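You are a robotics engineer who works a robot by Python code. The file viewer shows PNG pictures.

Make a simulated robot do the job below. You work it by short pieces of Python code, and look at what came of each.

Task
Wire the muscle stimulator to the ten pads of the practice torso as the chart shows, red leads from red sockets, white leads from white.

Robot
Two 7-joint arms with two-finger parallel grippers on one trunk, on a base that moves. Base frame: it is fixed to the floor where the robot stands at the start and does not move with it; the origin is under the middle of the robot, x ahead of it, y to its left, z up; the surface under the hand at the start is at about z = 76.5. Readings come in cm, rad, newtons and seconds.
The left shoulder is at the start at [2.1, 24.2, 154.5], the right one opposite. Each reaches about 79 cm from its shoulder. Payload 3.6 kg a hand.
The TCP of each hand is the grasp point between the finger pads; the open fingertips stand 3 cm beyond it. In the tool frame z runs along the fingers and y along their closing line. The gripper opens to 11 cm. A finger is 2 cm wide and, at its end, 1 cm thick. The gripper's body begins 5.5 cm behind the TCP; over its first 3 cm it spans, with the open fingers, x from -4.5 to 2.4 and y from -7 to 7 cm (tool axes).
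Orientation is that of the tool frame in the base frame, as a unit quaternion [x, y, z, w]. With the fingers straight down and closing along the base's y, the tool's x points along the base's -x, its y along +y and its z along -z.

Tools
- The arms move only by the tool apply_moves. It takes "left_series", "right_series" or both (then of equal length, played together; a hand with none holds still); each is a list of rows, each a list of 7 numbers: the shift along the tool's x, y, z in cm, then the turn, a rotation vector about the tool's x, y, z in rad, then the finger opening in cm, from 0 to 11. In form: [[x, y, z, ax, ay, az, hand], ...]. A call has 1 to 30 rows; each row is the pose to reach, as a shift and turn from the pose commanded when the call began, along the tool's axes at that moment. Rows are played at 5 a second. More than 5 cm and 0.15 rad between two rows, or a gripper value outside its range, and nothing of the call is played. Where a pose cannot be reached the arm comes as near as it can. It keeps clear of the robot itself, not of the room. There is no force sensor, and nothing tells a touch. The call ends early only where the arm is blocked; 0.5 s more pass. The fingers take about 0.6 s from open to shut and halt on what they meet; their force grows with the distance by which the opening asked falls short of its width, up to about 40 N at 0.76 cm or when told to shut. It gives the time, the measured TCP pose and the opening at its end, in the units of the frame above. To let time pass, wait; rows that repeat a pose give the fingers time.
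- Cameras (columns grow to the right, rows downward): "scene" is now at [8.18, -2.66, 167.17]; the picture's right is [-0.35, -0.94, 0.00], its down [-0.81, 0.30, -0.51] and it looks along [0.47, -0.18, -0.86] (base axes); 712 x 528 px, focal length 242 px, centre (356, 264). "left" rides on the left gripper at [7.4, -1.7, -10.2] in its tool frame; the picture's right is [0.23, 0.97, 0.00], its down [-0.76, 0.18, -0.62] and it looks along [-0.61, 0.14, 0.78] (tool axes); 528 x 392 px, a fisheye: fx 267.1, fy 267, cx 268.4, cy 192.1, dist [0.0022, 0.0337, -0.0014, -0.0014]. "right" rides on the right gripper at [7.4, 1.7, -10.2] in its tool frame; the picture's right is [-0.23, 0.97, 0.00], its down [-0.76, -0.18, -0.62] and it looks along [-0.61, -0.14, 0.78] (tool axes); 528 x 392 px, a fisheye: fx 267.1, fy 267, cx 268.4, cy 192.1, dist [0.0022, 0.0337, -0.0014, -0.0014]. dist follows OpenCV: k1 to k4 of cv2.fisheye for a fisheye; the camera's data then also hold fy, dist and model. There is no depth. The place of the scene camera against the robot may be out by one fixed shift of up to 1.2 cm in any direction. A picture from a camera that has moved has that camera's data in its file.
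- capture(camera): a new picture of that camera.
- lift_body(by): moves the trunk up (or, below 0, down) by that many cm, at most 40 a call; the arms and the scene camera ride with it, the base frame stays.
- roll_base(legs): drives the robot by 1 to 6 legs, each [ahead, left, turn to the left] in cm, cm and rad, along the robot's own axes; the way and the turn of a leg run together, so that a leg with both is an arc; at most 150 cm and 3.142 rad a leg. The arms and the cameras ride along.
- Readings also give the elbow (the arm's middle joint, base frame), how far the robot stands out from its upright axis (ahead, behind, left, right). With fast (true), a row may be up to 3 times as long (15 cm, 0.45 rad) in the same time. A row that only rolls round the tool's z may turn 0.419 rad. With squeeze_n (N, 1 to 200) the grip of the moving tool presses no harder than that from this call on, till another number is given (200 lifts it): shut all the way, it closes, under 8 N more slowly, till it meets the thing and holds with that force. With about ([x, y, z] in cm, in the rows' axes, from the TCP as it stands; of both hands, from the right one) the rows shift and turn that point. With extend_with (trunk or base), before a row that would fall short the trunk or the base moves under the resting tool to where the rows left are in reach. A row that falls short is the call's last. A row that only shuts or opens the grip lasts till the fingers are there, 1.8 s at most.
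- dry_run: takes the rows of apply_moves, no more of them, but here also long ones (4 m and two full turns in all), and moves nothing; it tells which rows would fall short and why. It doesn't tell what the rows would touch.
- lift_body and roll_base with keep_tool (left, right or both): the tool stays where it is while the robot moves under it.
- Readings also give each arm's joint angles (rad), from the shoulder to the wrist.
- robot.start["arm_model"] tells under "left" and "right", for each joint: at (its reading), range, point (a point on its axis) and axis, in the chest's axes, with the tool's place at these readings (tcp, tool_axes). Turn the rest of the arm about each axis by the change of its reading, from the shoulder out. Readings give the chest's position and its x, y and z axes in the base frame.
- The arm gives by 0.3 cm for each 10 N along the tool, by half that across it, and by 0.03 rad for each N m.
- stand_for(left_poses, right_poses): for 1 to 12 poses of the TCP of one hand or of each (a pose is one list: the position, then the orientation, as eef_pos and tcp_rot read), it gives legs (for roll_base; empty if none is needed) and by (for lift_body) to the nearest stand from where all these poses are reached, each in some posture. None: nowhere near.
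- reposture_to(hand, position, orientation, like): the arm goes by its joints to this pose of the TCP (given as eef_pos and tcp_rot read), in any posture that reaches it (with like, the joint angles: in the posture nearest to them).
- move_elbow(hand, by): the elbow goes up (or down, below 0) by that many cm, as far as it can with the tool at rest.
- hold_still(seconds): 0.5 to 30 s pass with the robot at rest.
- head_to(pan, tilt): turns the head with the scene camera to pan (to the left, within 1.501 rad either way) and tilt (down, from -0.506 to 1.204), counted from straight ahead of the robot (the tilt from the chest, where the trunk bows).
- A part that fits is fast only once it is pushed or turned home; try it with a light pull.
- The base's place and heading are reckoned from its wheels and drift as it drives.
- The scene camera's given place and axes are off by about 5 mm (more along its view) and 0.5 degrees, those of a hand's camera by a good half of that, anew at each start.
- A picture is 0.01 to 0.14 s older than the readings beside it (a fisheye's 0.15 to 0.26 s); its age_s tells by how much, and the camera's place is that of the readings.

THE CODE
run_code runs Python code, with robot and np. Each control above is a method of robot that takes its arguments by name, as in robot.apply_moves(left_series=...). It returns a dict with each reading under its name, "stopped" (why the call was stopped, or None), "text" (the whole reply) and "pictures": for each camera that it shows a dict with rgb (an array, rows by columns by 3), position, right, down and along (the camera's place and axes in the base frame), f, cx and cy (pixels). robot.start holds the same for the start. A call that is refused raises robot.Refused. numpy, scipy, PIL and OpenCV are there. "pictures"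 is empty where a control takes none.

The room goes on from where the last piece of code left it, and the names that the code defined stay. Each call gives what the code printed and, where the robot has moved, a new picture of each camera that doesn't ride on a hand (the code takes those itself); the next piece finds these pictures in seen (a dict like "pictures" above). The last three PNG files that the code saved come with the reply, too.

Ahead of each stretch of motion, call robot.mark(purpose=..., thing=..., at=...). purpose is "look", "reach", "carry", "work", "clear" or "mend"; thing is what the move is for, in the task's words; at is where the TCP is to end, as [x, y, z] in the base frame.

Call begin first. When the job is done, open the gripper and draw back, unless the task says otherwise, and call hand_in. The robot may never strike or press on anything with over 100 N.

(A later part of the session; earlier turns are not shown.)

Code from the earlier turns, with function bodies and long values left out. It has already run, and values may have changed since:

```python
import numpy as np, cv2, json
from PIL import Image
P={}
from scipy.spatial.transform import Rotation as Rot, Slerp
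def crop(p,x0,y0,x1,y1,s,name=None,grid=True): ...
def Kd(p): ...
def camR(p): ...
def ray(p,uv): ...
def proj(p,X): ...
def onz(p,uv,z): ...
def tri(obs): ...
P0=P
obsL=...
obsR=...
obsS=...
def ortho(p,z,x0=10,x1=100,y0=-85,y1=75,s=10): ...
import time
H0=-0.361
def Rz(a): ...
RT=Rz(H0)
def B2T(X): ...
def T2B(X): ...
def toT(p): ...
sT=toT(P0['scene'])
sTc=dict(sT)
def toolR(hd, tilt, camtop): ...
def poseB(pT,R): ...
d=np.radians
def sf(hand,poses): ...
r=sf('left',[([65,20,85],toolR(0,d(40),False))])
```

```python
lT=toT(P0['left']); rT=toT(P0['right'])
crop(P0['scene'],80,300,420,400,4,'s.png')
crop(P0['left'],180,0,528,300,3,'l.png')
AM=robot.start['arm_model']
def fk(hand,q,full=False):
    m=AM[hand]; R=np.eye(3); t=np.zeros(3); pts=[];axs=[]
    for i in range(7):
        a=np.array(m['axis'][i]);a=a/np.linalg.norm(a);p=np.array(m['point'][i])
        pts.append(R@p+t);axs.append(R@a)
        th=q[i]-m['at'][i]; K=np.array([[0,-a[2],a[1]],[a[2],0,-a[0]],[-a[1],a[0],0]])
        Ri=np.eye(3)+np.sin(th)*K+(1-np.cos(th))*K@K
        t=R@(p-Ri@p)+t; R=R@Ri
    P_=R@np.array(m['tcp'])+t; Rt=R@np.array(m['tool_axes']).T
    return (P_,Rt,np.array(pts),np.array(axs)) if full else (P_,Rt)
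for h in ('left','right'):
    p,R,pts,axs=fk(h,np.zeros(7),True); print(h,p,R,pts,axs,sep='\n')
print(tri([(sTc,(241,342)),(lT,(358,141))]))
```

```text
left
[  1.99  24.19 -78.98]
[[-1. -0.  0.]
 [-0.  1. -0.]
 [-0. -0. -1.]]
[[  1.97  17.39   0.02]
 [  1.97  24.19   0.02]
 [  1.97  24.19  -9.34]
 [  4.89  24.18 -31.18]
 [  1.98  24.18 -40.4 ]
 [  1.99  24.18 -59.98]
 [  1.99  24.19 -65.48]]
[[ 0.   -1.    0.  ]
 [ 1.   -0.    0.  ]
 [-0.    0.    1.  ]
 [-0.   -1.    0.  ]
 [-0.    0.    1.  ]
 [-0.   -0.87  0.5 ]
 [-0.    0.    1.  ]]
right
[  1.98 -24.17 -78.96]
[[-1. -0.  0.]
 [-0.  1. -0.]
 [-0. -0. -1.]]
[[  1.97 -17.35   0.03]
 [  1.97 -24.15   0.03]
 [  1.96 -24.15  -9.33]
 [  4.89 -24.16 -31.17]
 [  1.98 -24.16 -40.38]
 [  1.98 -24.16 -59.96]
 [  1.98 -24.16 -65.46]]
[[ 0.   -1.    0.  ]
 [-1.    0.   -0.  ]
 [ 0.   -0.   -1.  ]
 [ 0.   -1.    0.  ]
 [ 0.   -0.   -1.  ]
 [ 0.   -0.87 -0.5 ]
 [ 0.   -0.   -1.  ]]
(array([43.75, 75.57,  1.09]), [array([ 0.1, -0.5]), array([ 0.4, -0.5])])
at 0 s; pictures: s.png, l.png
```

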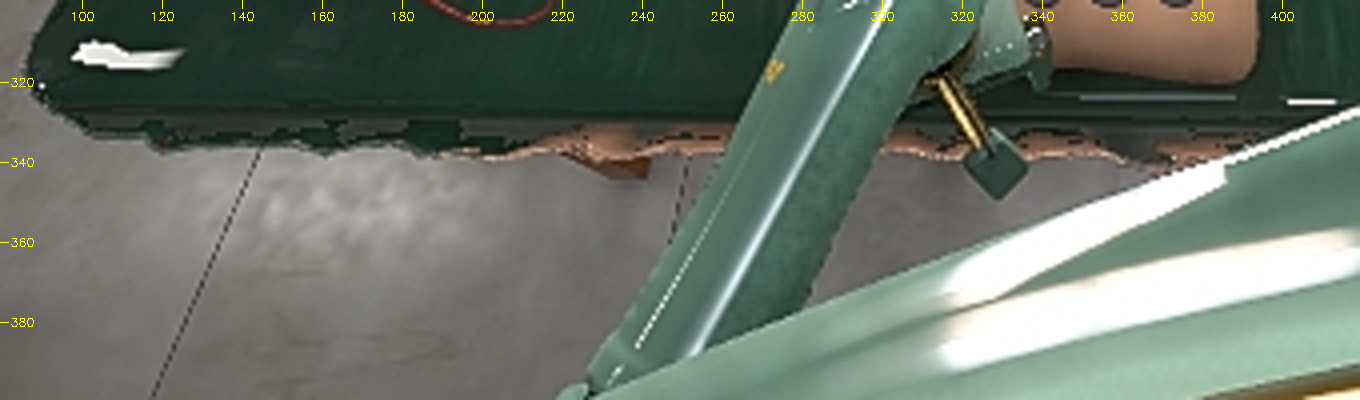

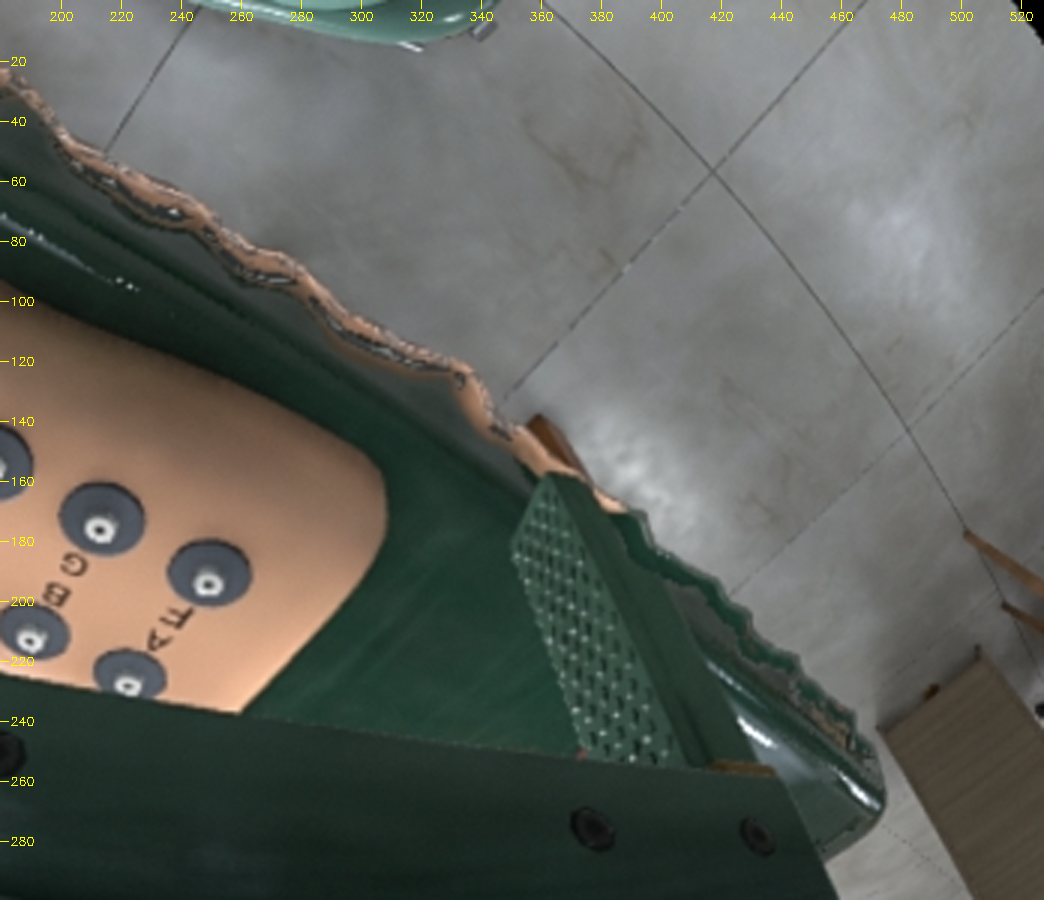

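```python
ST=dict(robot.start)
def tcpB(st,h): return np.array(st[h+'_eef_pos']),Rot.from_quat(st[h+'_tcp_rot']).as_matrix()
r=robot.capture(camera='left'); print(r.keys()); print(r['text'])
for h,nm in (('left','l.png'),('right','r.png')):
    p,R=tcpB(ST,h); c=P0[h]
    print(h,(c['position']-p)@R,(R.T@camR(c)).round(4).tolist())
    s=3; im=crop(c,60,90,470,290,s)
    for sy in (1,-1):
        pts=np.array([[1,sy*5.5,-3],[1,sy*5.5,3],[-1,sy*5.5,3],[-1,sy*5.5,-3]])
        uv=proj(c,p+pts@R.T); print(uv)
        for a in uv: cv2.circle(im,tuple(((a-[60,90]+0.5)*s).astype(int).tolist()),3,(255,0,0),-1)
    Image.fromarray(np.clip(im*1.5,0,255).astype(np.uint8)).save(nm)
```

```text
dict_keys(['stopped', 'text', 'taken', 'pictures'])
taken
left [  7.32  -1.9  -10.38] [[0.228, -0.7614, -0.6068], [0.9737, 0.1771, 0.1436], [-0.0019, -0.6236, 0.7818]]
[[400.11 226.92]
 [363.43 155.35]
 [350.83 181.22]
 [378.58 255.42]]
[[134.67 180.59]
 [178.18 116.47]
 [176.38 147.26]
 [139.18 218.23]]
right [  7.4    1.69 -10.24] [[-0.2282, -0.762, -0.606], [0.9736, -0.1788, -0.1417], [-0.0004, -0.6223, 0.7827]]
[[407.87 183.65]
 [362.44 118.43]
 [363.96 149.22]
 [402.64 220.99]]
[[139.88 230.43]
 [175.76 157.35]
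 [188.38 183.35]
 [161.5  258.86]]
at 0 s; pictures: l.png, r.png
```

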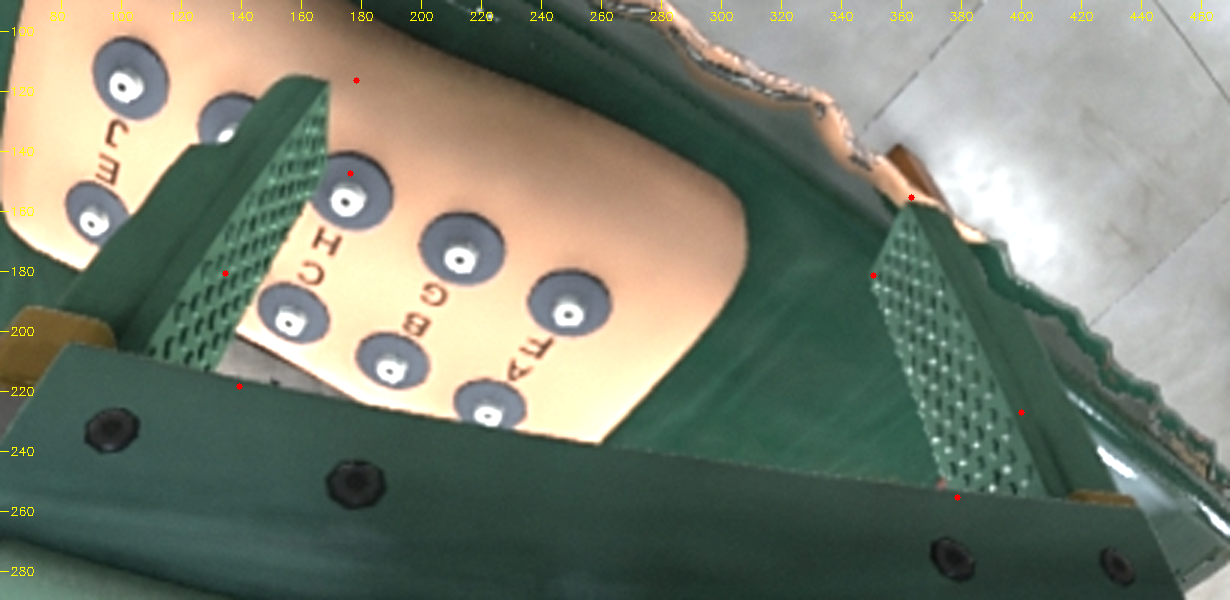

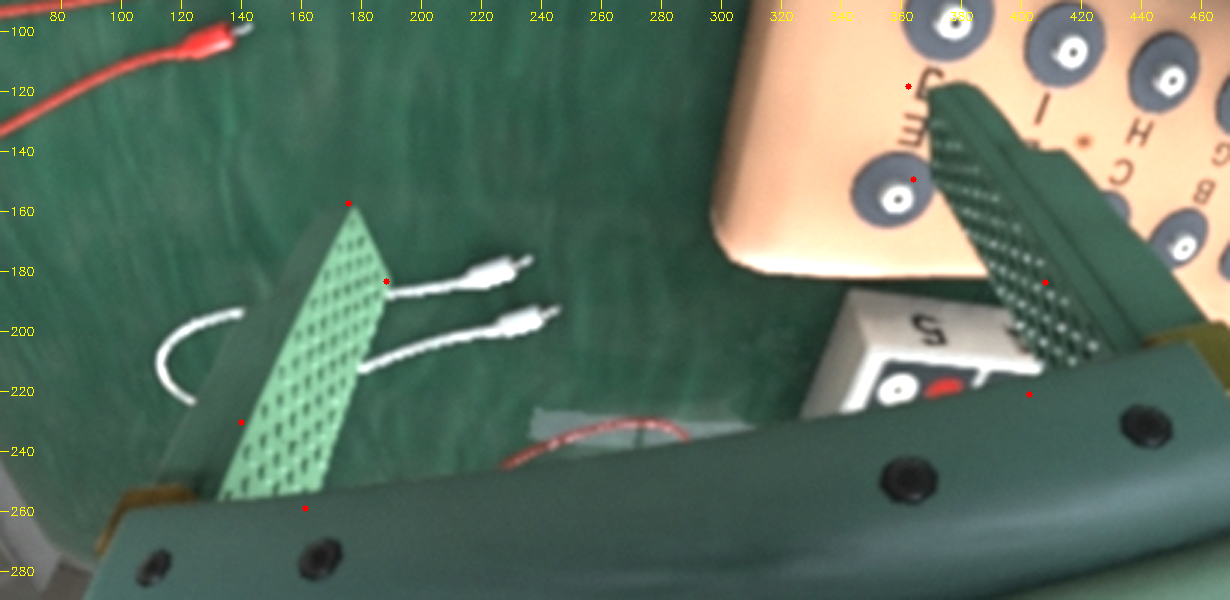

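```python
LOG=[]
def upd(r):
    for k,v in r.items():
        if k not in('pictures',): ST[k]=v
    if r.get('stopped'): print('STOPPED:',r['stopped'])
    return r
def tcp(h):
    p,R=tcpB(ST,h); return B2T(p),RT.T@R
def basepose():
    x,y,a=ST['robot x, y, heading']; p=B2T([x,y,0]); return np.array([p[0],p[1],a-H0])
def chest():
    return B2T(ST['chest position']),RT.T@np.array(ST['chest axes']).T
def mark(purpose,thing,pT): robot.mark(purpose=purpose,thing=thing,at=[round(float(v),1) for v in T2B(pT)])
def legto(u,v,a):
    b=basepose(); dd=Rz(-b[2])[:2,:2]@(np.array([u,v])-b[:2]); th=a-b[2]
    if abs(th)>1e-3:
        V=np.array([[np.sin(th),-(1-np.cos(th))],[1-np.cos(th),np.sin(th)]])/th; dd=np.linalg.solve(V,dd)
    return [float(dd[0]),float(dd[1]),float(th)]
def show():
    print('t',ST['time'],'base',basepose(),'chest',chest()[0],'bow',round(float(np.degrees(np.arcsin(-ST['chest axes'][0][2]))),1),'out',ST['stands out'])
    for h in('left','right'):
        print(h,tcp(h)[0],'w',ST[h+'_width'],'q',np.array(ST[h+'_joint angles']),'elbow',B2T(ST[h+'_elbow']))
mark('reach','first red lead',[54,80,88])
leg=legto(4,20,0);print(leg)
upd(robot.roll_base(legs=[leg]));show()
upd(robot.lift_body(by=-10));show()
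r=upd(robot.lift_body(by=-26,keep_tool='both'));show();print(r['text'])
```

```text
[7.736833362239561, 18.97892169889963, -0.359]
t 2.9 base [ 3.66 19.93  0.01] chest [  4.27  19.63 154.39] bow 0.1 out [38.7, 30.5, 30.6, 41.3]
left [ 32.65  20.1  104.33] w 10.99 q [ 0.16 -0.01 -0.83  1.54  0.79 -2.02  1.51] elbow [ 13.11  41.69 124.08]
right [ 37.02 -14.42 104.74] w 10.99 q [0.02 0.01 0.31 1.67 2.44 2.09 2.13] elbow [  9.23  -5.93 123.51]
t 4.6 base [ 3.66 19.92  0.01] chest [  4.54  19.75 144.57] bow 0.8 out [38.7, 30.5, 30.7, 41.3]
left [32.64 20.33 94.4 ] w 10.99 q [ 0.16 -0.01 -0.83  1.55  0.78 -2.03  1.52] elbow [ 12.65  41.8  114.  ]
right [ 36.93 -14.46  94.87] w 10.99 q [0.01 0.02 0.31 1.69 2.44 2.09 2.12] elbow [  9.43  -5.72 113.3 ]
t 6.0 base [ 3.66 19.92  0.01] chest [  4.91  19.91 139.86] bow 1.4 out [38.7, 30.5, 30.4, 41.3]
left [32.62 20.33 94.37] w 10.99 q [ 0.12 -0.06 -0.76  1.71  0.86 -2.3   1.61] elbow [ 11.74  40.17 109.23]
right [ 36.93 -14.45  94.83] w 10.99 q [0.   0.11 0.23 1.85 2.39 2.35 2.07] elbow [  8.95  -8.5  108.88]
time: 6.0
left_eef_pos: [37.7, 7.5, 94.37]
left_tcp_rot: [0.179, 0.984, 0.0, 0.0]
left_width: 10.99
left_joint angles: [0.115, -0.061, -0.759, 1.712, 0.859, -2.299, 1.606]
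left_elbow: [25.17, 33.44, 109.23]
left hand out of reach, approached as far as the arm can: row 1
right_eef_pos: [29.45, -26.56, 94.83]
right_tcp_rot: [0.178, 0.984, 0.0, 0.001]
right_width: 10.99
right_joint angles: [0.002, 0.108, 0.234, 1.848, 2.386, 2.346, 2.068]
right_elbow: [5.37, -11.11, 108.88]
trunk travel left (down, up): [-51.0, 25.3]
robot x, y, heading: [10.46, 17.34, -0.355]
stands out: [38.7, 30.5, 30.4, 41.3]
chest position: [11.63, 16.89, 139.86]
chest axes: [[0.936, -0.3512, -0.0245], [0.3513, 0.9363, 0.0001], [0.0229, -0.0087, 0.9997]]
head pan, tilt: [-0.36, 1.038]
at 6 s; pictures: scene
```

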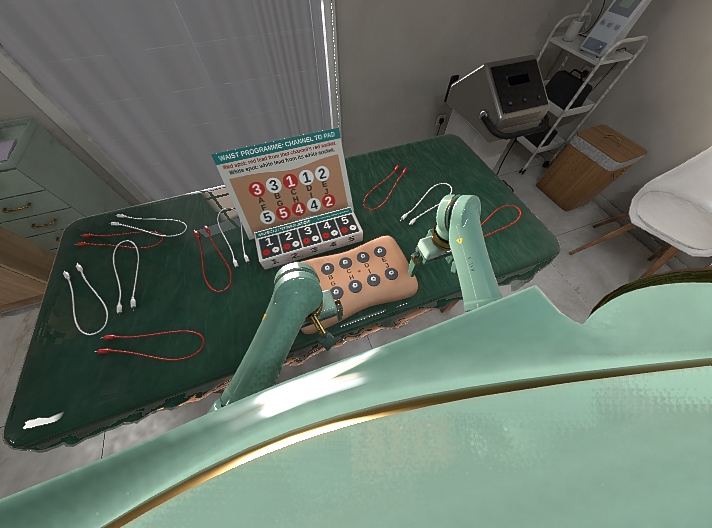

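```python
PICS=[]
def cap(c):
    p=toT(robot.capture(camera=c)['pictures'][c]); p['cam']=c; p['base']=basepose(); p['t']=ST['time']
    if c!='scene': p['tcp']=tcp(c); p['w']=ST[c+'_width']
    PICS.append(p); p['id']=len(PICS)-1
    return p
for c,p in (('left',lT),('right',rT)):
    pb,Rb=tcpB(robot.start,c); p['cam']=c;p['base']=np.array([0,0,0.361]);p['t']=0;p['tcp']=(B2T(pb),RT.T@Rb);p['w']=11;PICS.append(p);p['id']=len(PICS)-1
l=cap('left');r=cap('right');s=cap('scene')
for p in (l,r):
    t,R=p['tcp']; print(p['id'],(p['position']-t)@R)
crop(l,0,0,528,260,2.5,'l.png');crop(r,0,0,528,260,2.5,'r.png')
Image.fromarray(ortho(s,77,x0=15,x1=125,y0=-80,y1=110,s=8)).save('s.png')
```

```text
2 [  7.34  -1.87 -10.27]
3 [  7.33   1.8  -10.3 ]
at 6 s; pictures: l.png, r.png, s.png
```

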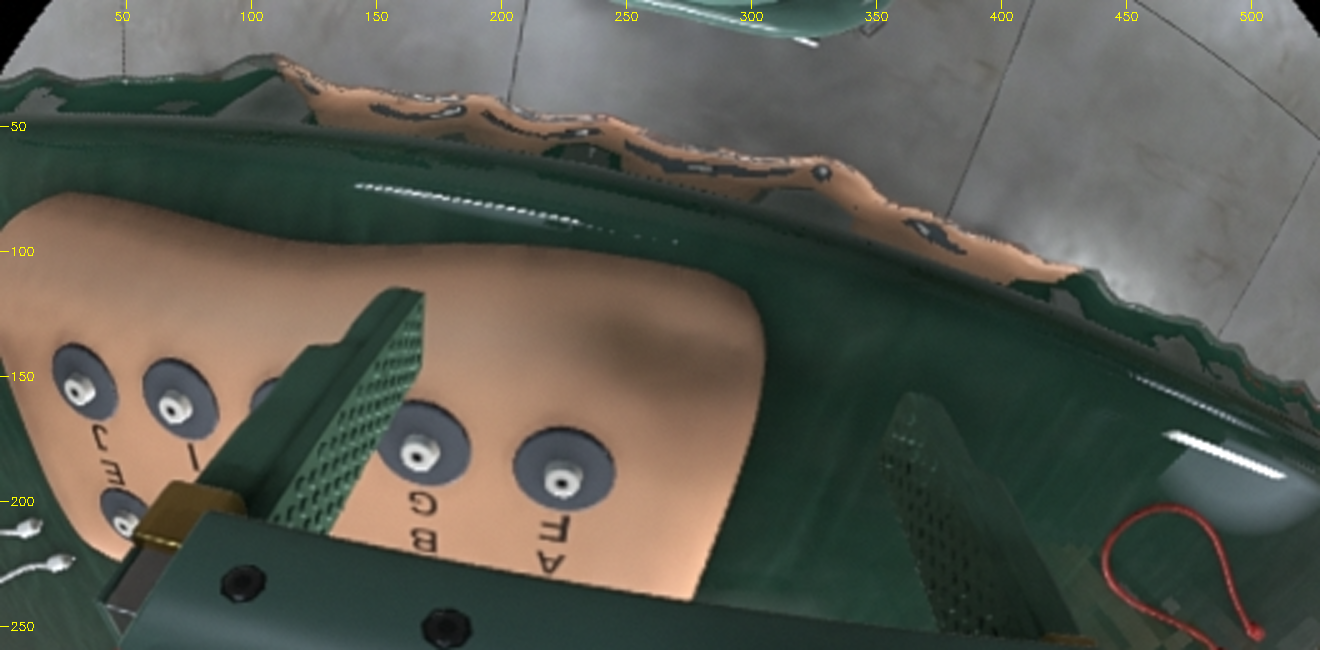

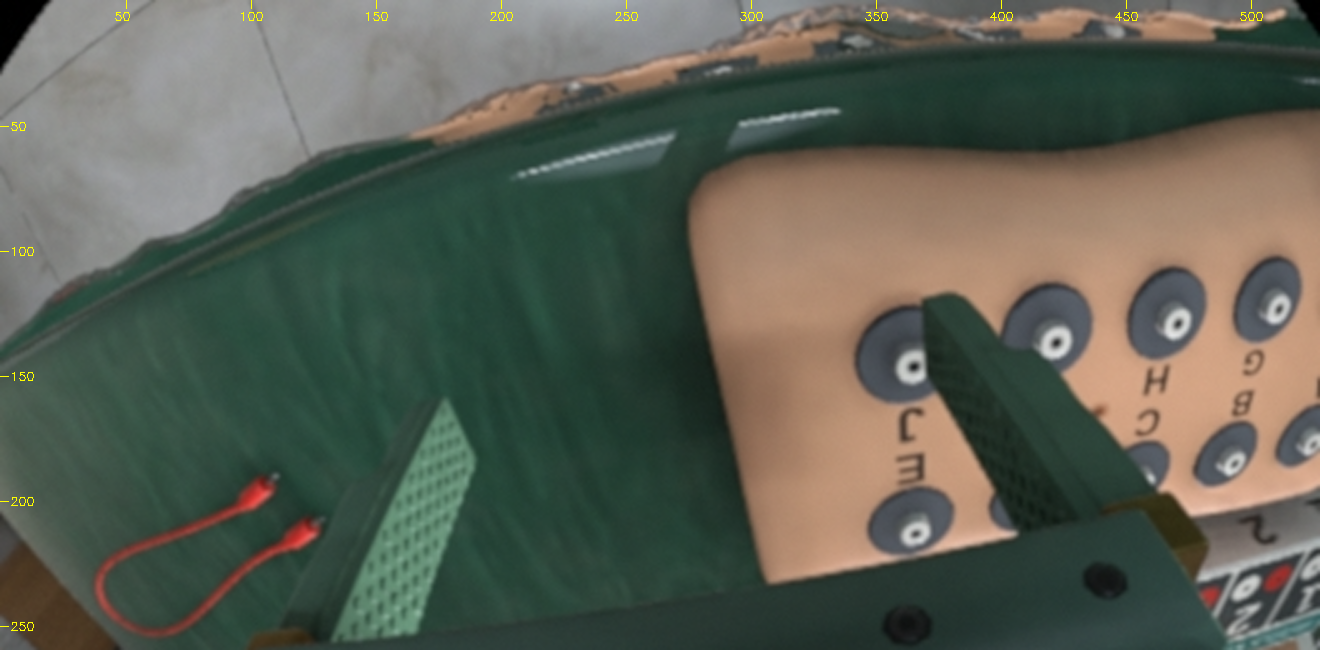

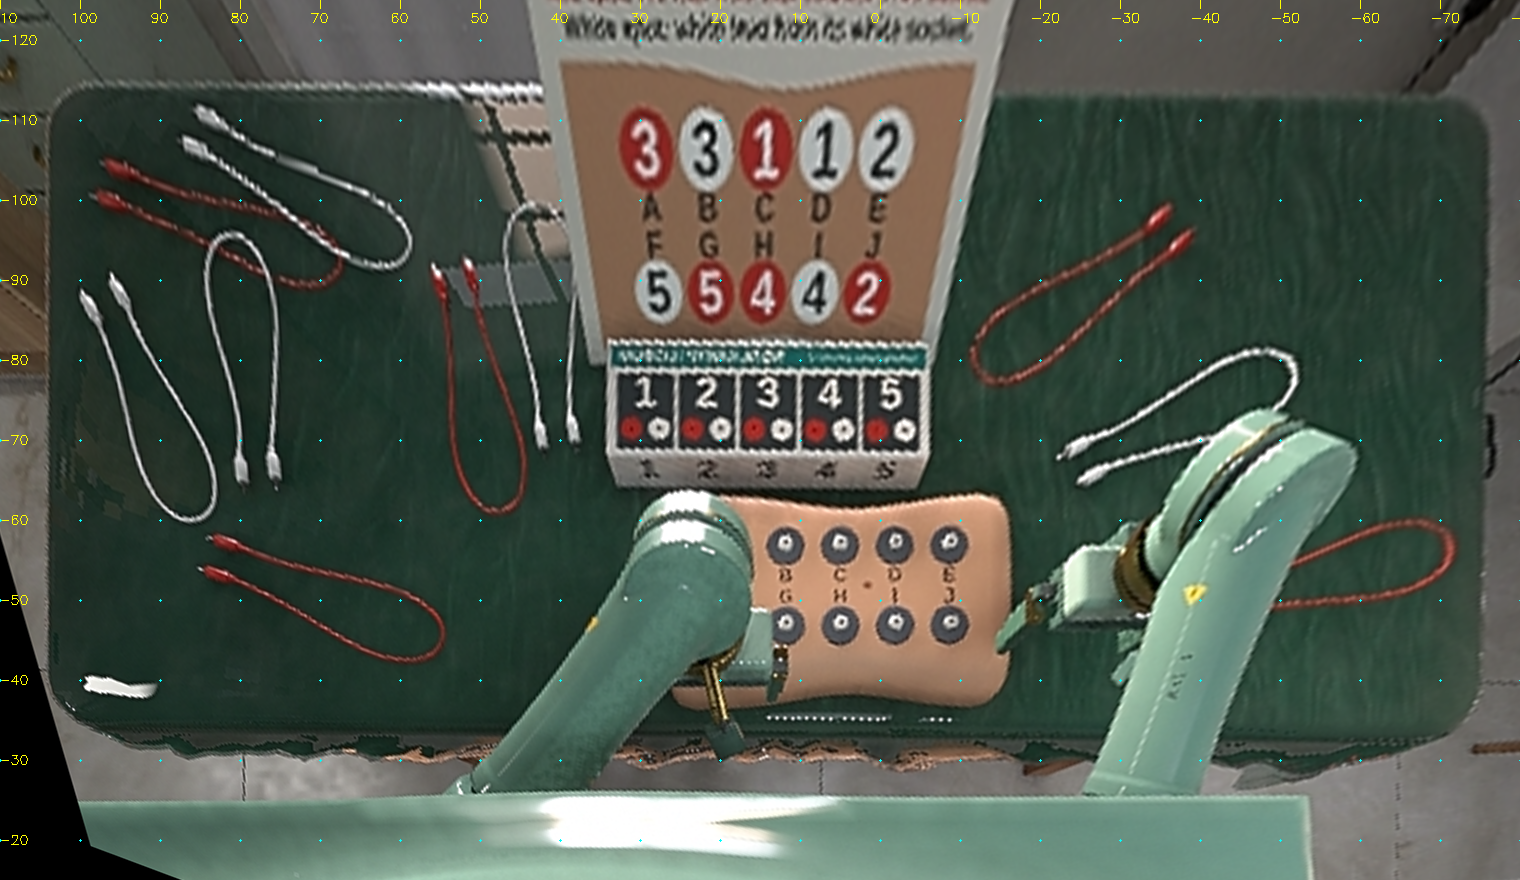

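```python
from scipy.interpolate import PchipInterpolator
CMD={h:tcp(h) for h in('left','right')}; WID={'left':11.,'right':11.}
def resync():
    for h in('left','right'): CMD[h]=tcp(h)
def ang(R1,R2): return Rot.from_matrix(R1.T@R2).magnitude()
def traj(start,wps,step=4.0,rstep=0.13,n=None,ease=True):
    pts=[start]+list(wps)
    Ps=np.array([w[0] for w in pts],float);Rs=Rot.from_matrix([w[1] for w in pts]);Ws=np.array([w[2] for w in pts],float)
    c=[max(np.linalg.norm(Ps[i+1]-Ps[i])/step,ang(pts[i][1],pts[i+1][1])/rstep,0.02) for i in range(len(pts)-1)]
    s=np.r_[0,np.cumsum(c)]
    fp=PchipInterpolator(s,Ps) ; fr=Slerp(s,Rs)
    N=n or max(1,int(np.ceil(s[-1]+(1.5 if ease and s[-1]>1.5 else 0))))
    while True:
        w=np.ones(N)
        if ease and N>=4: w[0]=.5;w[-1]=.35;w[-2]=.75
        t=np.minimum(np.cumsum(w)/w.sum()*s[-1],s[-1])
        out=list(zip(fp(t),fr(t).as_matrix(),np.interp(t,s,Ws)))
        al=[start]+out
        if all(np.linalg.norm(al[i+1][0]-al[i][0])<4.9 and ang(al[i][1],al[i+1][1])<0.145 for i in range(N)): return out
        N+=1
def rows(start,seq):
    p0,R0=start[:2]
    return [[*map(float,(p-p0)@R0),*map(float,Rot.from_matrix(R0.T@R).as_rotvec()),float(np.clip(w,0,11))] for p,R,w in seq]
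def cur(h): return (CMD[h][0],CMD[h][1],WID[h])
def dry(**hw):
    r=robot.dry_run(**{h+'_series':rows(CMD[h],s) for h,s in hw.items()}); return r['text']
def play(seqs,**kw):
    n=max(len(s) for s in seqs.values())
    seqs={h:list(s)+[s[-1]]*(n-len(s)) for h,s in seqs.items()}
    i=0
    while i<n:
        j=min(n,i+30)
        for h in seqs:
            for k in range(i,j):
                if ang(CMD[h][1],seqs[h][k][1])>3.0: j=min(j,k);break
        r=upd(robot.apply_moves(**{h+'_series':rows(CMD[h],s[i:j]) for h,s in seqs.items()},**kw))
        bad=r['stopped'] or 'out of reach' in r['text'] or 'short' in r['text'] or 'blocked' in r['text']
        for h,s in seqs.items():
            CMD[h]=(s[j-1][0].copy(),s[j-1][1].copy());WID[h]=float(s[j-1][2])
        if bad:
            print('!!',[l for l in r['text'].split('\n') if not l.split(':')[0] in r]);
            for h in seqs: CMD[h]=tcp(h)
            return False
        i=j
    return True
def go(h,wps,kw={},**k):
    ok=play({h:traj(cur(h),wps,**k)},**kw); err(h); return ok
def err(h):
    p,R=tcp(h); print(h,'at',p,'err',p-CMD[h][0],'rot',np.degrees(Rot.from_matrix(R@CMD[h][1].T).as_rotvec()),'w',ST[h+'_width'],'q',np.array(ST[h+'_joint angles']),'elb',B2T(ST[h+'_elbow']))
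def ikstep(h,q,p,R,it=30):
    lo,hi=np.array(AM[h]['range']).T
    for _ in range(it):
        P_,Rt,pts,axs=fk(h,q,True)
        e=np.r_[(p-P_)/20,Rot.from_matrix(R@Rt.T).as_rotvec()]
        if np.linalg.norm(e)<1e-3:break
        J=np.r_[np.cross(axs,P_-pts).T/20,axs.T]
        dq=J.T@np.linalg.solve(J@J.T+2e-3*np.eye(6),e)
        dq*=min(1,0.4/np.abs(dq).max()); q=np.clip(q+dq,lo,hi)
    return q,np.linalg.norm(e)
def iks(h,p,R,ch,n=40,seed=0):
    cp,cR=ch; pc=(np.array(p)-cp)@cR;Rc=cR.T@R
    lo,hi=np.array(AM[h]['range']).T; rng=np.random.default_rng(seed); out=[]
    for _ in range(n):
        q=rng.uniform(lo,hi); q[0]=rng.uniform(-.3,1.5);q[1]=rng.uniform(-.2,1.2);q[2]=rng.uniform(-1.3,1.3)
        q,e=ikstep(h,q,pc,Rc,60)
        if e<2e-3: out.append((q,cp+cR@fk(h,q,True)[2][3]))
    return out
def mkchest(u,v,a,z=119,bow=6,du=3.5):
    return np.array([u+du*np.cos(a),v+du*np.sin(a),z]),Rz(a)@Rot.from_rotvec([0,d(bow),0]).as_matrix()
ch=mkchest(3.7,20,0)
for nm,p,R in [('R1',(55,79,79),toolR(d(76),d(55),True)),('1r',(64,30,85),toolR(0,d(35),False)),('3w',(64,13,85),toolR(0,d(35),False)),('F',(41,18,87),toolR(0,d(35),False)),('J',(41,-6,87),toolR(0,d(35),False))]:
    print(nm)
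    o=iks('left',p,R,ch,14)
    for q,e in sorted(o,key=lambda a:a[1][2]): print('  ',q,e)
```

```text
R1
   [0.69 0.03 0.77 1.06 1.76 0.97 0.72] [28.09 47.01 94.  ]
   [ 0.79 -0.06  1.    1.06  1.63  0.82  0.69] [30.13 44.91 95.54]
   [ 0.65  0.74 -0.68  1.06  0.38 -1.53 -0.99] [23.83 63.77 99.23]
   [ 0.99 -0.13  1.4   1.06  1.37  0.55  0.72] [33.62 42.93 99.27]
   [ 0.75  0.8  -0.91  1.06  0.51 -1.53 -0.88] [ 24.61  65.01 101.21]
   [ 1.38 -0.04  2.18  1.06  2.86 -0.22 -1.07] [ 38.56  45.21 108.01]
   [ 1.43  0.78 -2.31  1.06 -2.75  1.27  1.97] [ 31.63  64.67 111.2 ]
1r
   [ 0.6  -0.17 -0.26  1.4   0.28 -1.6   0.76] [26.33 38.27 93.28]
   [ 0.66 -0.03 -0.44  1.4   0.44 -1.62  0.94] [27.74 42.12 93.66]
   [ 0.58 -0.4   0.04  1.4   0.02 -1.5   0.47] [24.87 32.09 94.55]
   [ 0.58 -0.4   0.04  1.4   0.02 -1.5   0.47] [24.87 32.09 94.55]
   [ 0.58 -0.4   0.04  1.4   0.02 -1.5   0.47] [24.87 32.09 94.55]
   [ 0.74  0.11 -0.64  1.4   2.76  1.62 -3.  ] [29.49 45.79 95.02]
   [ 0.82  0.2  -0.82  1.4   0.7  -1.59  1.24] [31.08 48.42 96.82]
   [ 0.83  0.21 -0.82  1.4   0.7  -1.59  1.24] [31.09 48.44 96.84]
   [ 1.29  0.38 -1.58  1.4  -2.86  1.31 -2.25] [ 36.98  53.04 107.43]
   [ 1.53  0.34 -1.95  1.4  -2.63  1.11 -1.97] [ 39.02  51.89 113.22]
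3w
   [ 0.88 -0.37 -0.62  0.87  0.21 -1.45  1.18] [ 30.76  31.39 100.06]
   [ 0.97 -0.27 -0.89  0.87  0.46 -1.47  1.33] [ 32.78  33.62 101.14]
   [ 1.01 -0.25 -0.98  0.87  0.54 -1.47  1.38] [ 33.48  34.26 101.72]
   [ 1.29 -0.16 -1.58  0.87 -2.86  1.32 -2.25] [ 37.21  36.22 107.33]
   [ 1.52 -0.22 -2.08  0.87 -2.36  1.08 -1.97] [ 38.43  34.76 112.77]
F
   [ 0.15 -0.18 -0.84  2.    0.19 -2.11  1.36] [12.52 36.32 88.67]
   [ 0.34 -0.04 -0.99  2.01  0.48 -2.28  1.7 ] [17.95 40.49 88.96]
   [ 0.01 -0.32 -0.74  2.   -0.03 -1.94  1.1 ] [ 8.69 32.63 89.69]
   [-0.07 -0.4  -0.69  2.   -0.15 -1.83  0.95] [ 6.65 30.29 90.84]
   [-0.07 -0.4  -0.69  2.   -0.15 -1.83  0.95] [ 6.65 30.29 90.84]
   [ 0.89  0.16 -1.46  2.    1.08 -2.36  2.4 ] [31.5  46.36 96.95]
   [ 1.69 -0.04 -2.15  2.   -2.86  1.7  -1.37] [ 40.26  40.53 117.63]
   [ 1.69 -0.04 -2.15  2.   -2.86  1.7  -1.37] [ 40.26  40.53 117.63]
   [ 1.75 -0.08 -2.19  2.   -2.8   1.63 -1.29] [ 40.12  39.4  119.28]
J
at 6 s; pictures: none, as the robot has not moved
```

```python
ZT=76.5
Rg=toolR(d(76),d(55),True)
sl=traj(cur('left'),[(np.array([44,48,106.]),Slerp([0,1],Rot.from_matrix([CMD['left'][1],Rg]))(0.5).as_matrix(),8),(np.array([55.5,79,109.]),Rg,3.4)])
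sr=traj(cur('right'),[(np.array([46,-20,121.]),toolR(d(20),d(40),False),8)],n=len(sl))
print(len(sl),len(sr));print(dry(left=sl,right=sr))
```

```text
18 18
every row is in reach
at 6 s; pictures: scene
```

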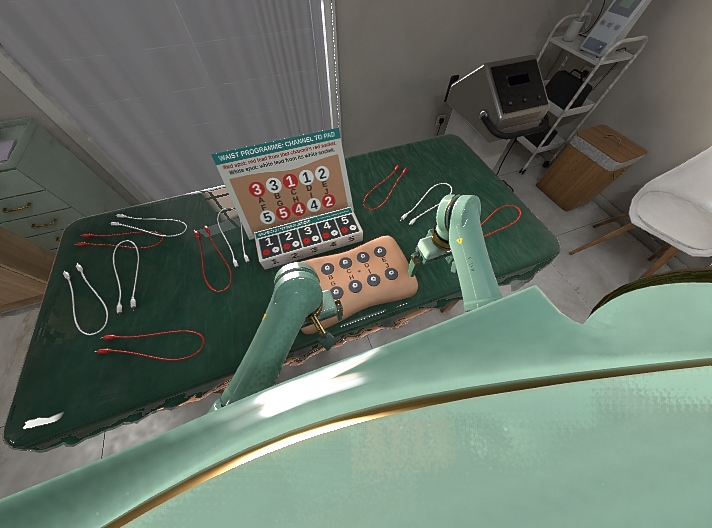

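```python
mark('reach','plug of the near red lead',[55.5,79,88])
play({'left':sl,'right':sr});err('left');err('right')
l1=cap('left');r1=cap('right')
upd(robot.head_to(pan=0.15,tilt=0.85))
r=upd(robot.lift_body(by=-21));show();resync()
l=cap('left');r=cap('right')
crop(l,0,0,528,280,2.5,'l.png');crop(r,0,0,528,280,2.5,'r.png')
```

```text
left at [ 55.56  79.14 109.  ] err [ 0.06  0.14 -0.  ] rot [-0.2   0.11  0.04] w 3.42 q [ 1.09  0.96 -1.42  1.2   0.9  -1.64 -0.79] elb [ 25.16  67.68 130.43]
right at [ 46.09 -19.93 120.82] err [ 0.09  0.07 -0.18] rot [-0.18  0.34 -0.19] w 7.98 q [0.35 0.34 0.53 2.13 2.78 2.62 1.64] elb [ 18.39 -16.1  112.71]
t 15.7 base [ 3.66 19.92  0.01] chest [  9.42  19.82 118.62] bow 8.5 out [56.2, 30.5, 62.7, 48.9]
left [55.49 79.02 87.99] w 3.42 q [ 0.82  1.02 -0.89  1.44  0.78 -1.83 -0.82] elbow [ 24.    69.57 105.33]
right [ 46.24 -19.9  100.06] w 7.98 q [0.39 0.33 0.63 2.27 2.64 2.86 1.43] elbow [ 20.89 -15.97  90.69]
at 16 s; pictures: scene, l.png, r.png
```

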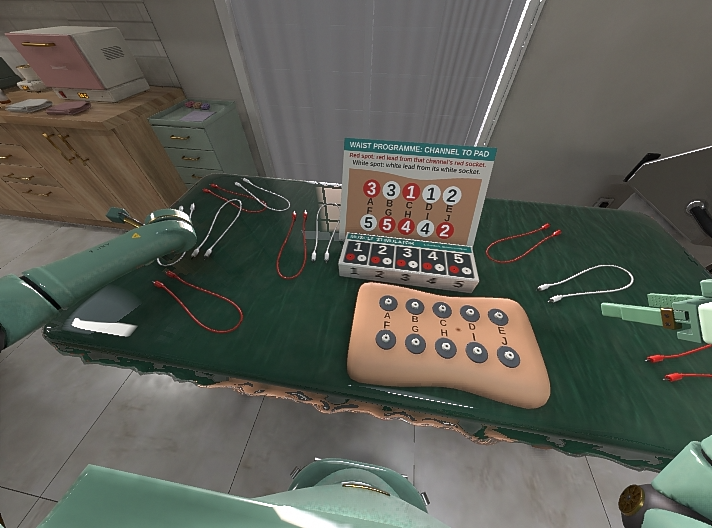

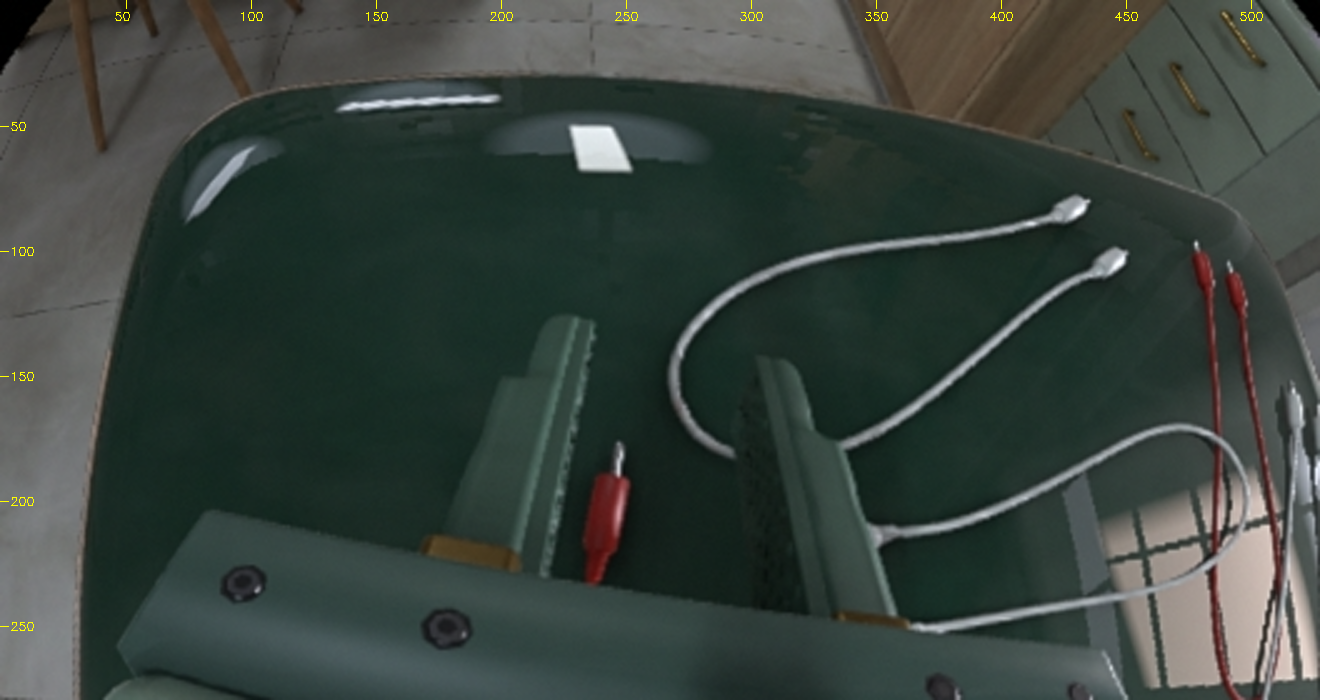

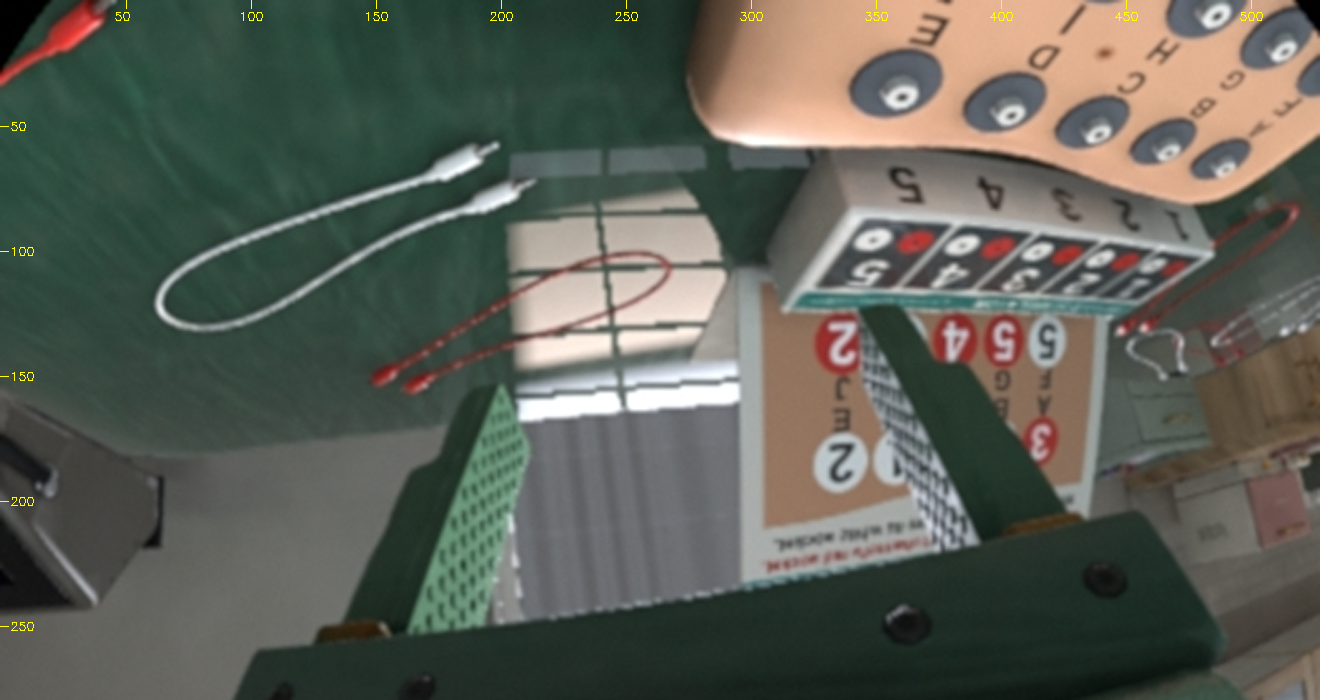

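```python
l2=l;r2=r;s2=cap('scene')
print([(p['id'],p['cam']) for p in PICS])
crop(l1,0,0,528,280,2.5,'l.png');crop(r1,0,0,528,280,2.5,'r.png')
crop(s2,325,225,545,385,6,'s.png')
for p in PICS:
    if p['cam']!='scene':
        t,R=p['tcp']; print(p['id'],p['cam'],(p['position']-t)@R,np.degrees(Rot.from_matrix(R.T@camR(p)).as_rotvec()))
```

```text
[(0, 'left'), (1, 'right'), (2, 'left'), (3, 'right'), (4, 'scene'), (5, 'left'), (6, 'right'), (7, 'left'), (8, 'right'), (9, 'scene')]
0 left [  7.32  -1.9  -10.38] [-32.61 -25.71  73.75]
1 right [  7.4    1.69 -10.24] [-27.37 -34.48  98.83]
2 left [  7.34  -1.87 -10.27] [-32.44 -25.74  73.66]
3 right [  7.33   1.8  -10.3 ] [-27.28 -34.55  98.82]
5 left [  7.16  -1.82 -10.27] [-32.58 -25.72  73.83]
6 right [  7.04   1.63 -10.29] [-27.51 -34.35  98.8 ]
7 left [  7.37  -1.69 -10.31] [-32.63 -25.84  73.78]
8 right [  7.25   1.66 -10.23] [-27.55 -34.5   98.76]
at 16 s; pictures: l.png, r.png, s.png
```

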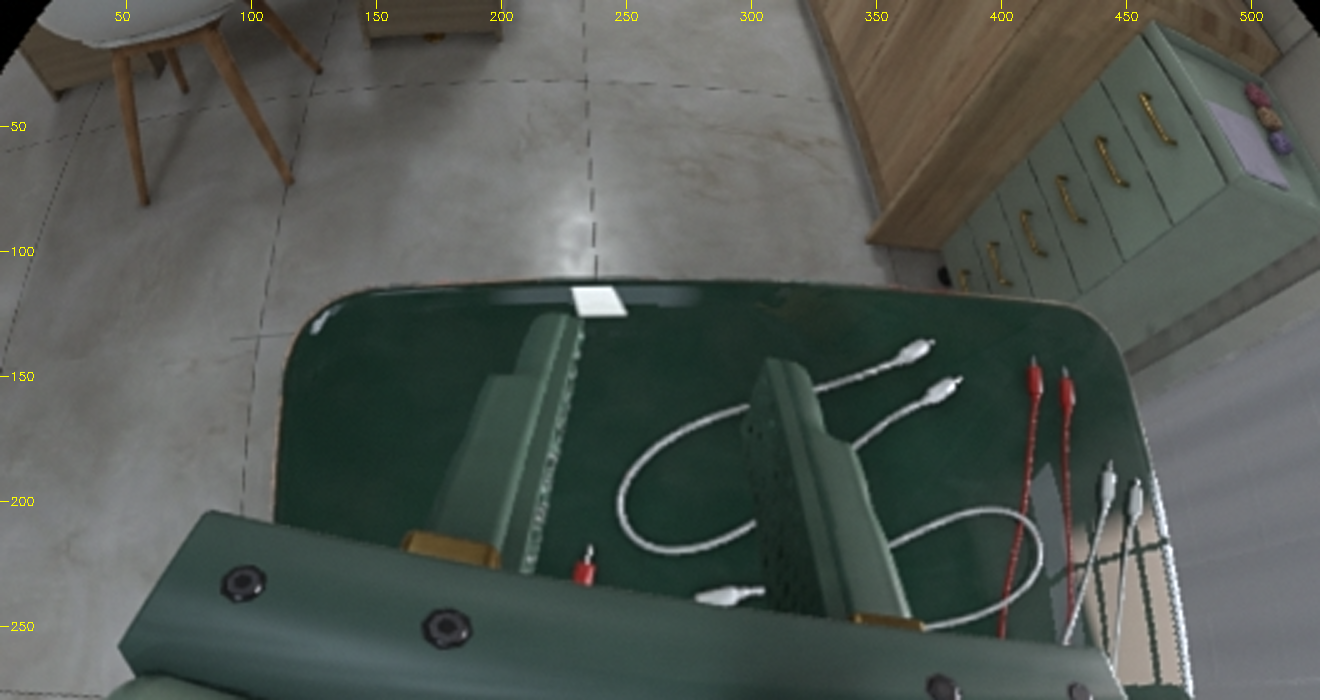

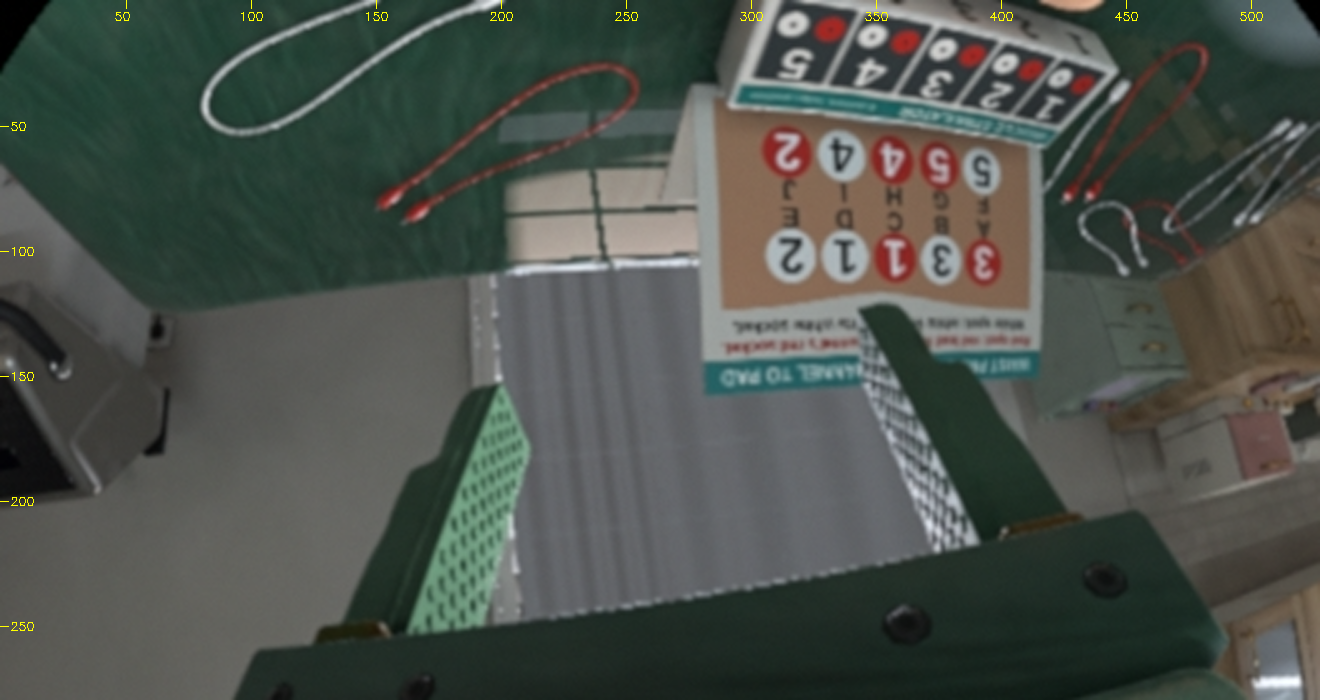

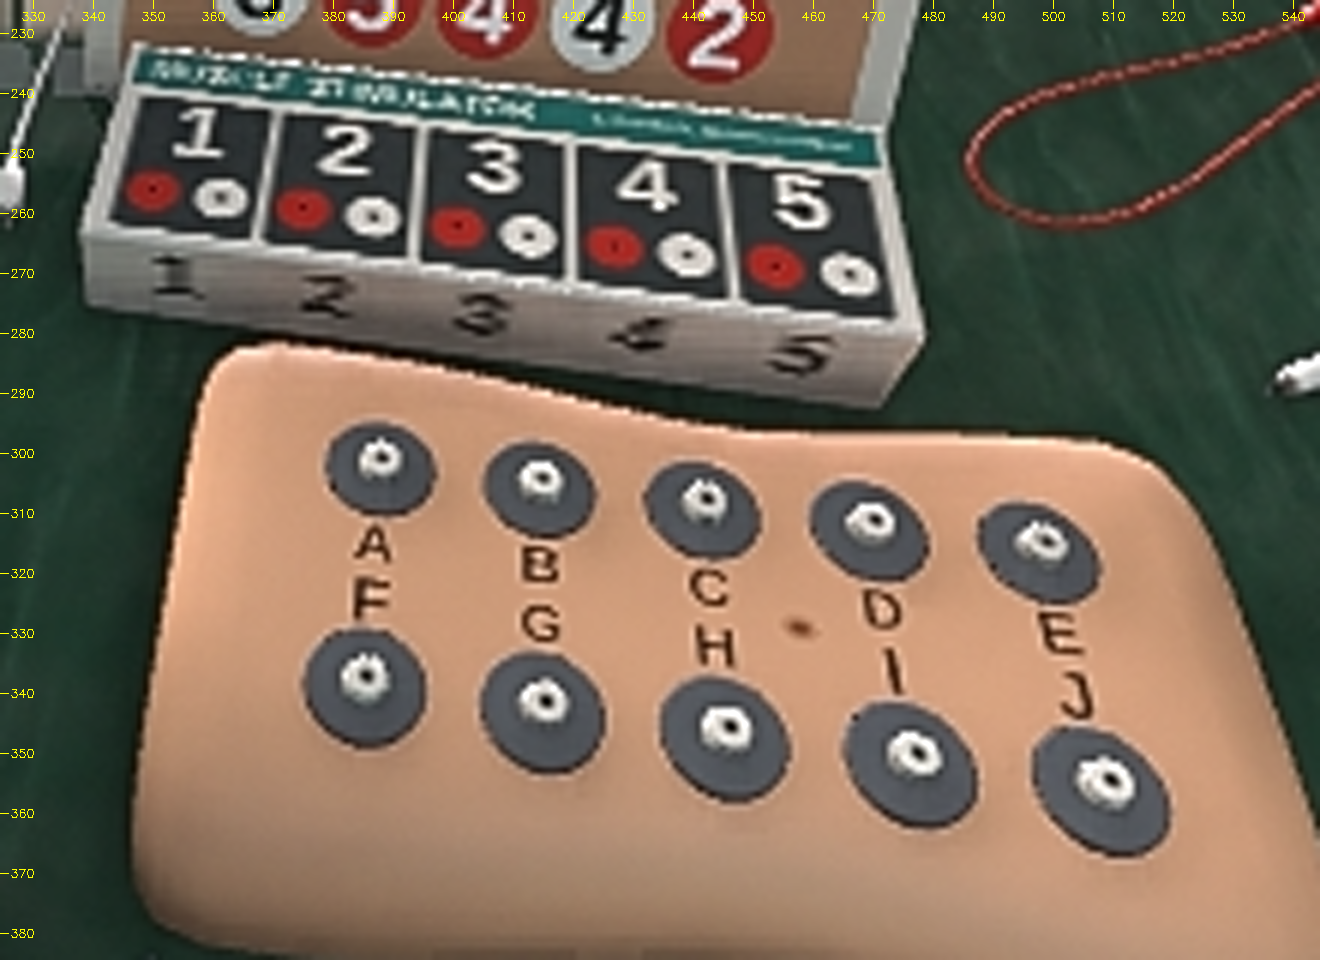

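```python
from scipy import ndimage as ndi
def snap(p,uv,rad=3,sig=1.0):
    im=p['rgb'][...,0].astype(np.float32); u,v=uv; R_=int(rad+8); x0=int(round(u))-R_;y0=int(round(v))-R_
    if x0<0 or y0<0 or x0+2*R_+1>im.shape[1] or y0+2*R_+1>im.shape[0]: 
        im=np.pad(im,20,mode='edge'); w=im[y0+20:y0+2*R_+21,x0+20:x0+2*R_+21]
    else: w=im[y0:y0+2*R_+1,x0:x0+2*R_+1]
    s=8; w=cv2.resize(w,None,fx=s,fy=s,interpolation=cv2.INTER_CUBIC)
    Hxx=ndi.gaussian_filter(w,sig*s,order=(0,2));Hyy=ndi.gaussian_filter(w,sig*s,order=(2,0));Hxy=ndi.gaussian_filter(w,sig*s,order=(1,1))
    L=(Hxx+Hyy)/2-np.sqrt(((Hxx-Hyy)/2)**2+Hxy**2)
    yy,xx=np.mgrid[:w.shape[0],:w.shape[1]]; X=(xx+.5)/s-.5+x0;Y=(yy+.5)/s-.5+y0
    L=np.where((X-u)**2+(Y-v)**2<rad**2,L,-1e9); i=np.unravel_index(L.argmax(),L.shape)
    return np.array([X[i],Y[i]]),L[i]*(sig*s)**2
OBS=[] # (picid,name,uv,sigma)
def add(pid,dct,sn=True,sg=0.35,rad=2):
    for k,uv in dct.items():
        q=snap(PICS[pid],uv,rad)[0] if sn else np.array(uv,float)
        OBS.append((pid,k,q,sg))
add(0,obsL);add(1,obsR);add(1,{'5w':(358.8,219.6)})
add(2,{'J':(30,156),'I':(68.5,163),'G':(166.5,181),'F':(224,192.5),'E':(48.5,209)})
add(3,{'J':(365,146),'I':(422,136.5),'H':(471,129),'G':(511,123),'E':(366,213),'B':(493,185),'A':(524,177),'2w':(499,234.5)})
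add(8,{'E':(361,38),'D':(404,45.5),'C':(439,52),'B':(467,59),'A':(491,66),'H':(487,5),'G':(513,19),'5w':(349,95.5),'4w':(384,97.5),'3w':(414,100.5)})
add(6,{'5w':(316.5,9.5),'4w':(348.5,14.5),'3w':(376.5,20),'2w':(401,25.5),'1w':(423,31),'5r':(331,11.5),'4r':(361,16.5),'3r':(388,22),'2r':(411,28),'1r':(432,33.5)})
add(9,{'A':(388,300.7),'B':(414.8,304.2),'C':(442.3,307.6),'D':(470.2,311.1),'E':(498.8,314.6),'F':(385.6,337.1),'G':(415.4,341.3),'H':(446.1,345.5),'I':(477.4,349.9),'J':(509.6,354.3),
 '1r':(349.8,256),'1w':(361.2,257.4),'2r':(375,259),'2w':(386.5,260.4),'3r':(400.7,262.1),'3w':(412.5,263.6),'4r':(427,265.3),'4w':(439,266.9),'5r':(453.7,268.8),'5w':(466.2,270.2)},rad=1.2)
def tiles(items,name,half=14,s=7,cols=7):
    T=[]
    for p,uv,lab in items:
        im=np.pad(p['rgb'],((40,40),(40,40),(0,0)));x0=int(round(uv[0]))-half;y0=int(round(uv[1]))-half
        c=cv2.resize(im[y0+40:y0+41+2*half,x0+40:x0+41+2*half],None,fx=s,fy=s,interpolation=cv2.INTER_CUBIC)
        cv2.drawMarker(c,(int((uv[0]-x0+.5)*s),int((uv[1]-y0+.5)*s)),(0,255,0),0,7,1);cv2.putText(c,lab,(2,12),0,0.45,(255,255,0),1);T.append(c)
    while len(T)%cols:T.append(np.zeros_like(T[0]))
    Image.fromarray(np.vstack([np.hstack(T[i:i+cols]) for i in range(0,len(T),cols)])).save(name)
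tiles([(PICS[i],uv,f'{i}{k}') for i,k,uv,_ in OBS],'s.png',half=8,s=6,cols=14)
time.sleep(0.5);l2=cap('left')
a=crop(l2,225,165,270,240,10);b=crop(l1,215,205,310,250,10);Image.fromarray(a).save('l.png')
Image.fromarray(np.hstack([crop(l2,405,65,505,135,6),crop(l1,350,125,450,195,6)])).save('r.png')
```

```text
at 16 s; pictures: s.png, l.png, r.png
```

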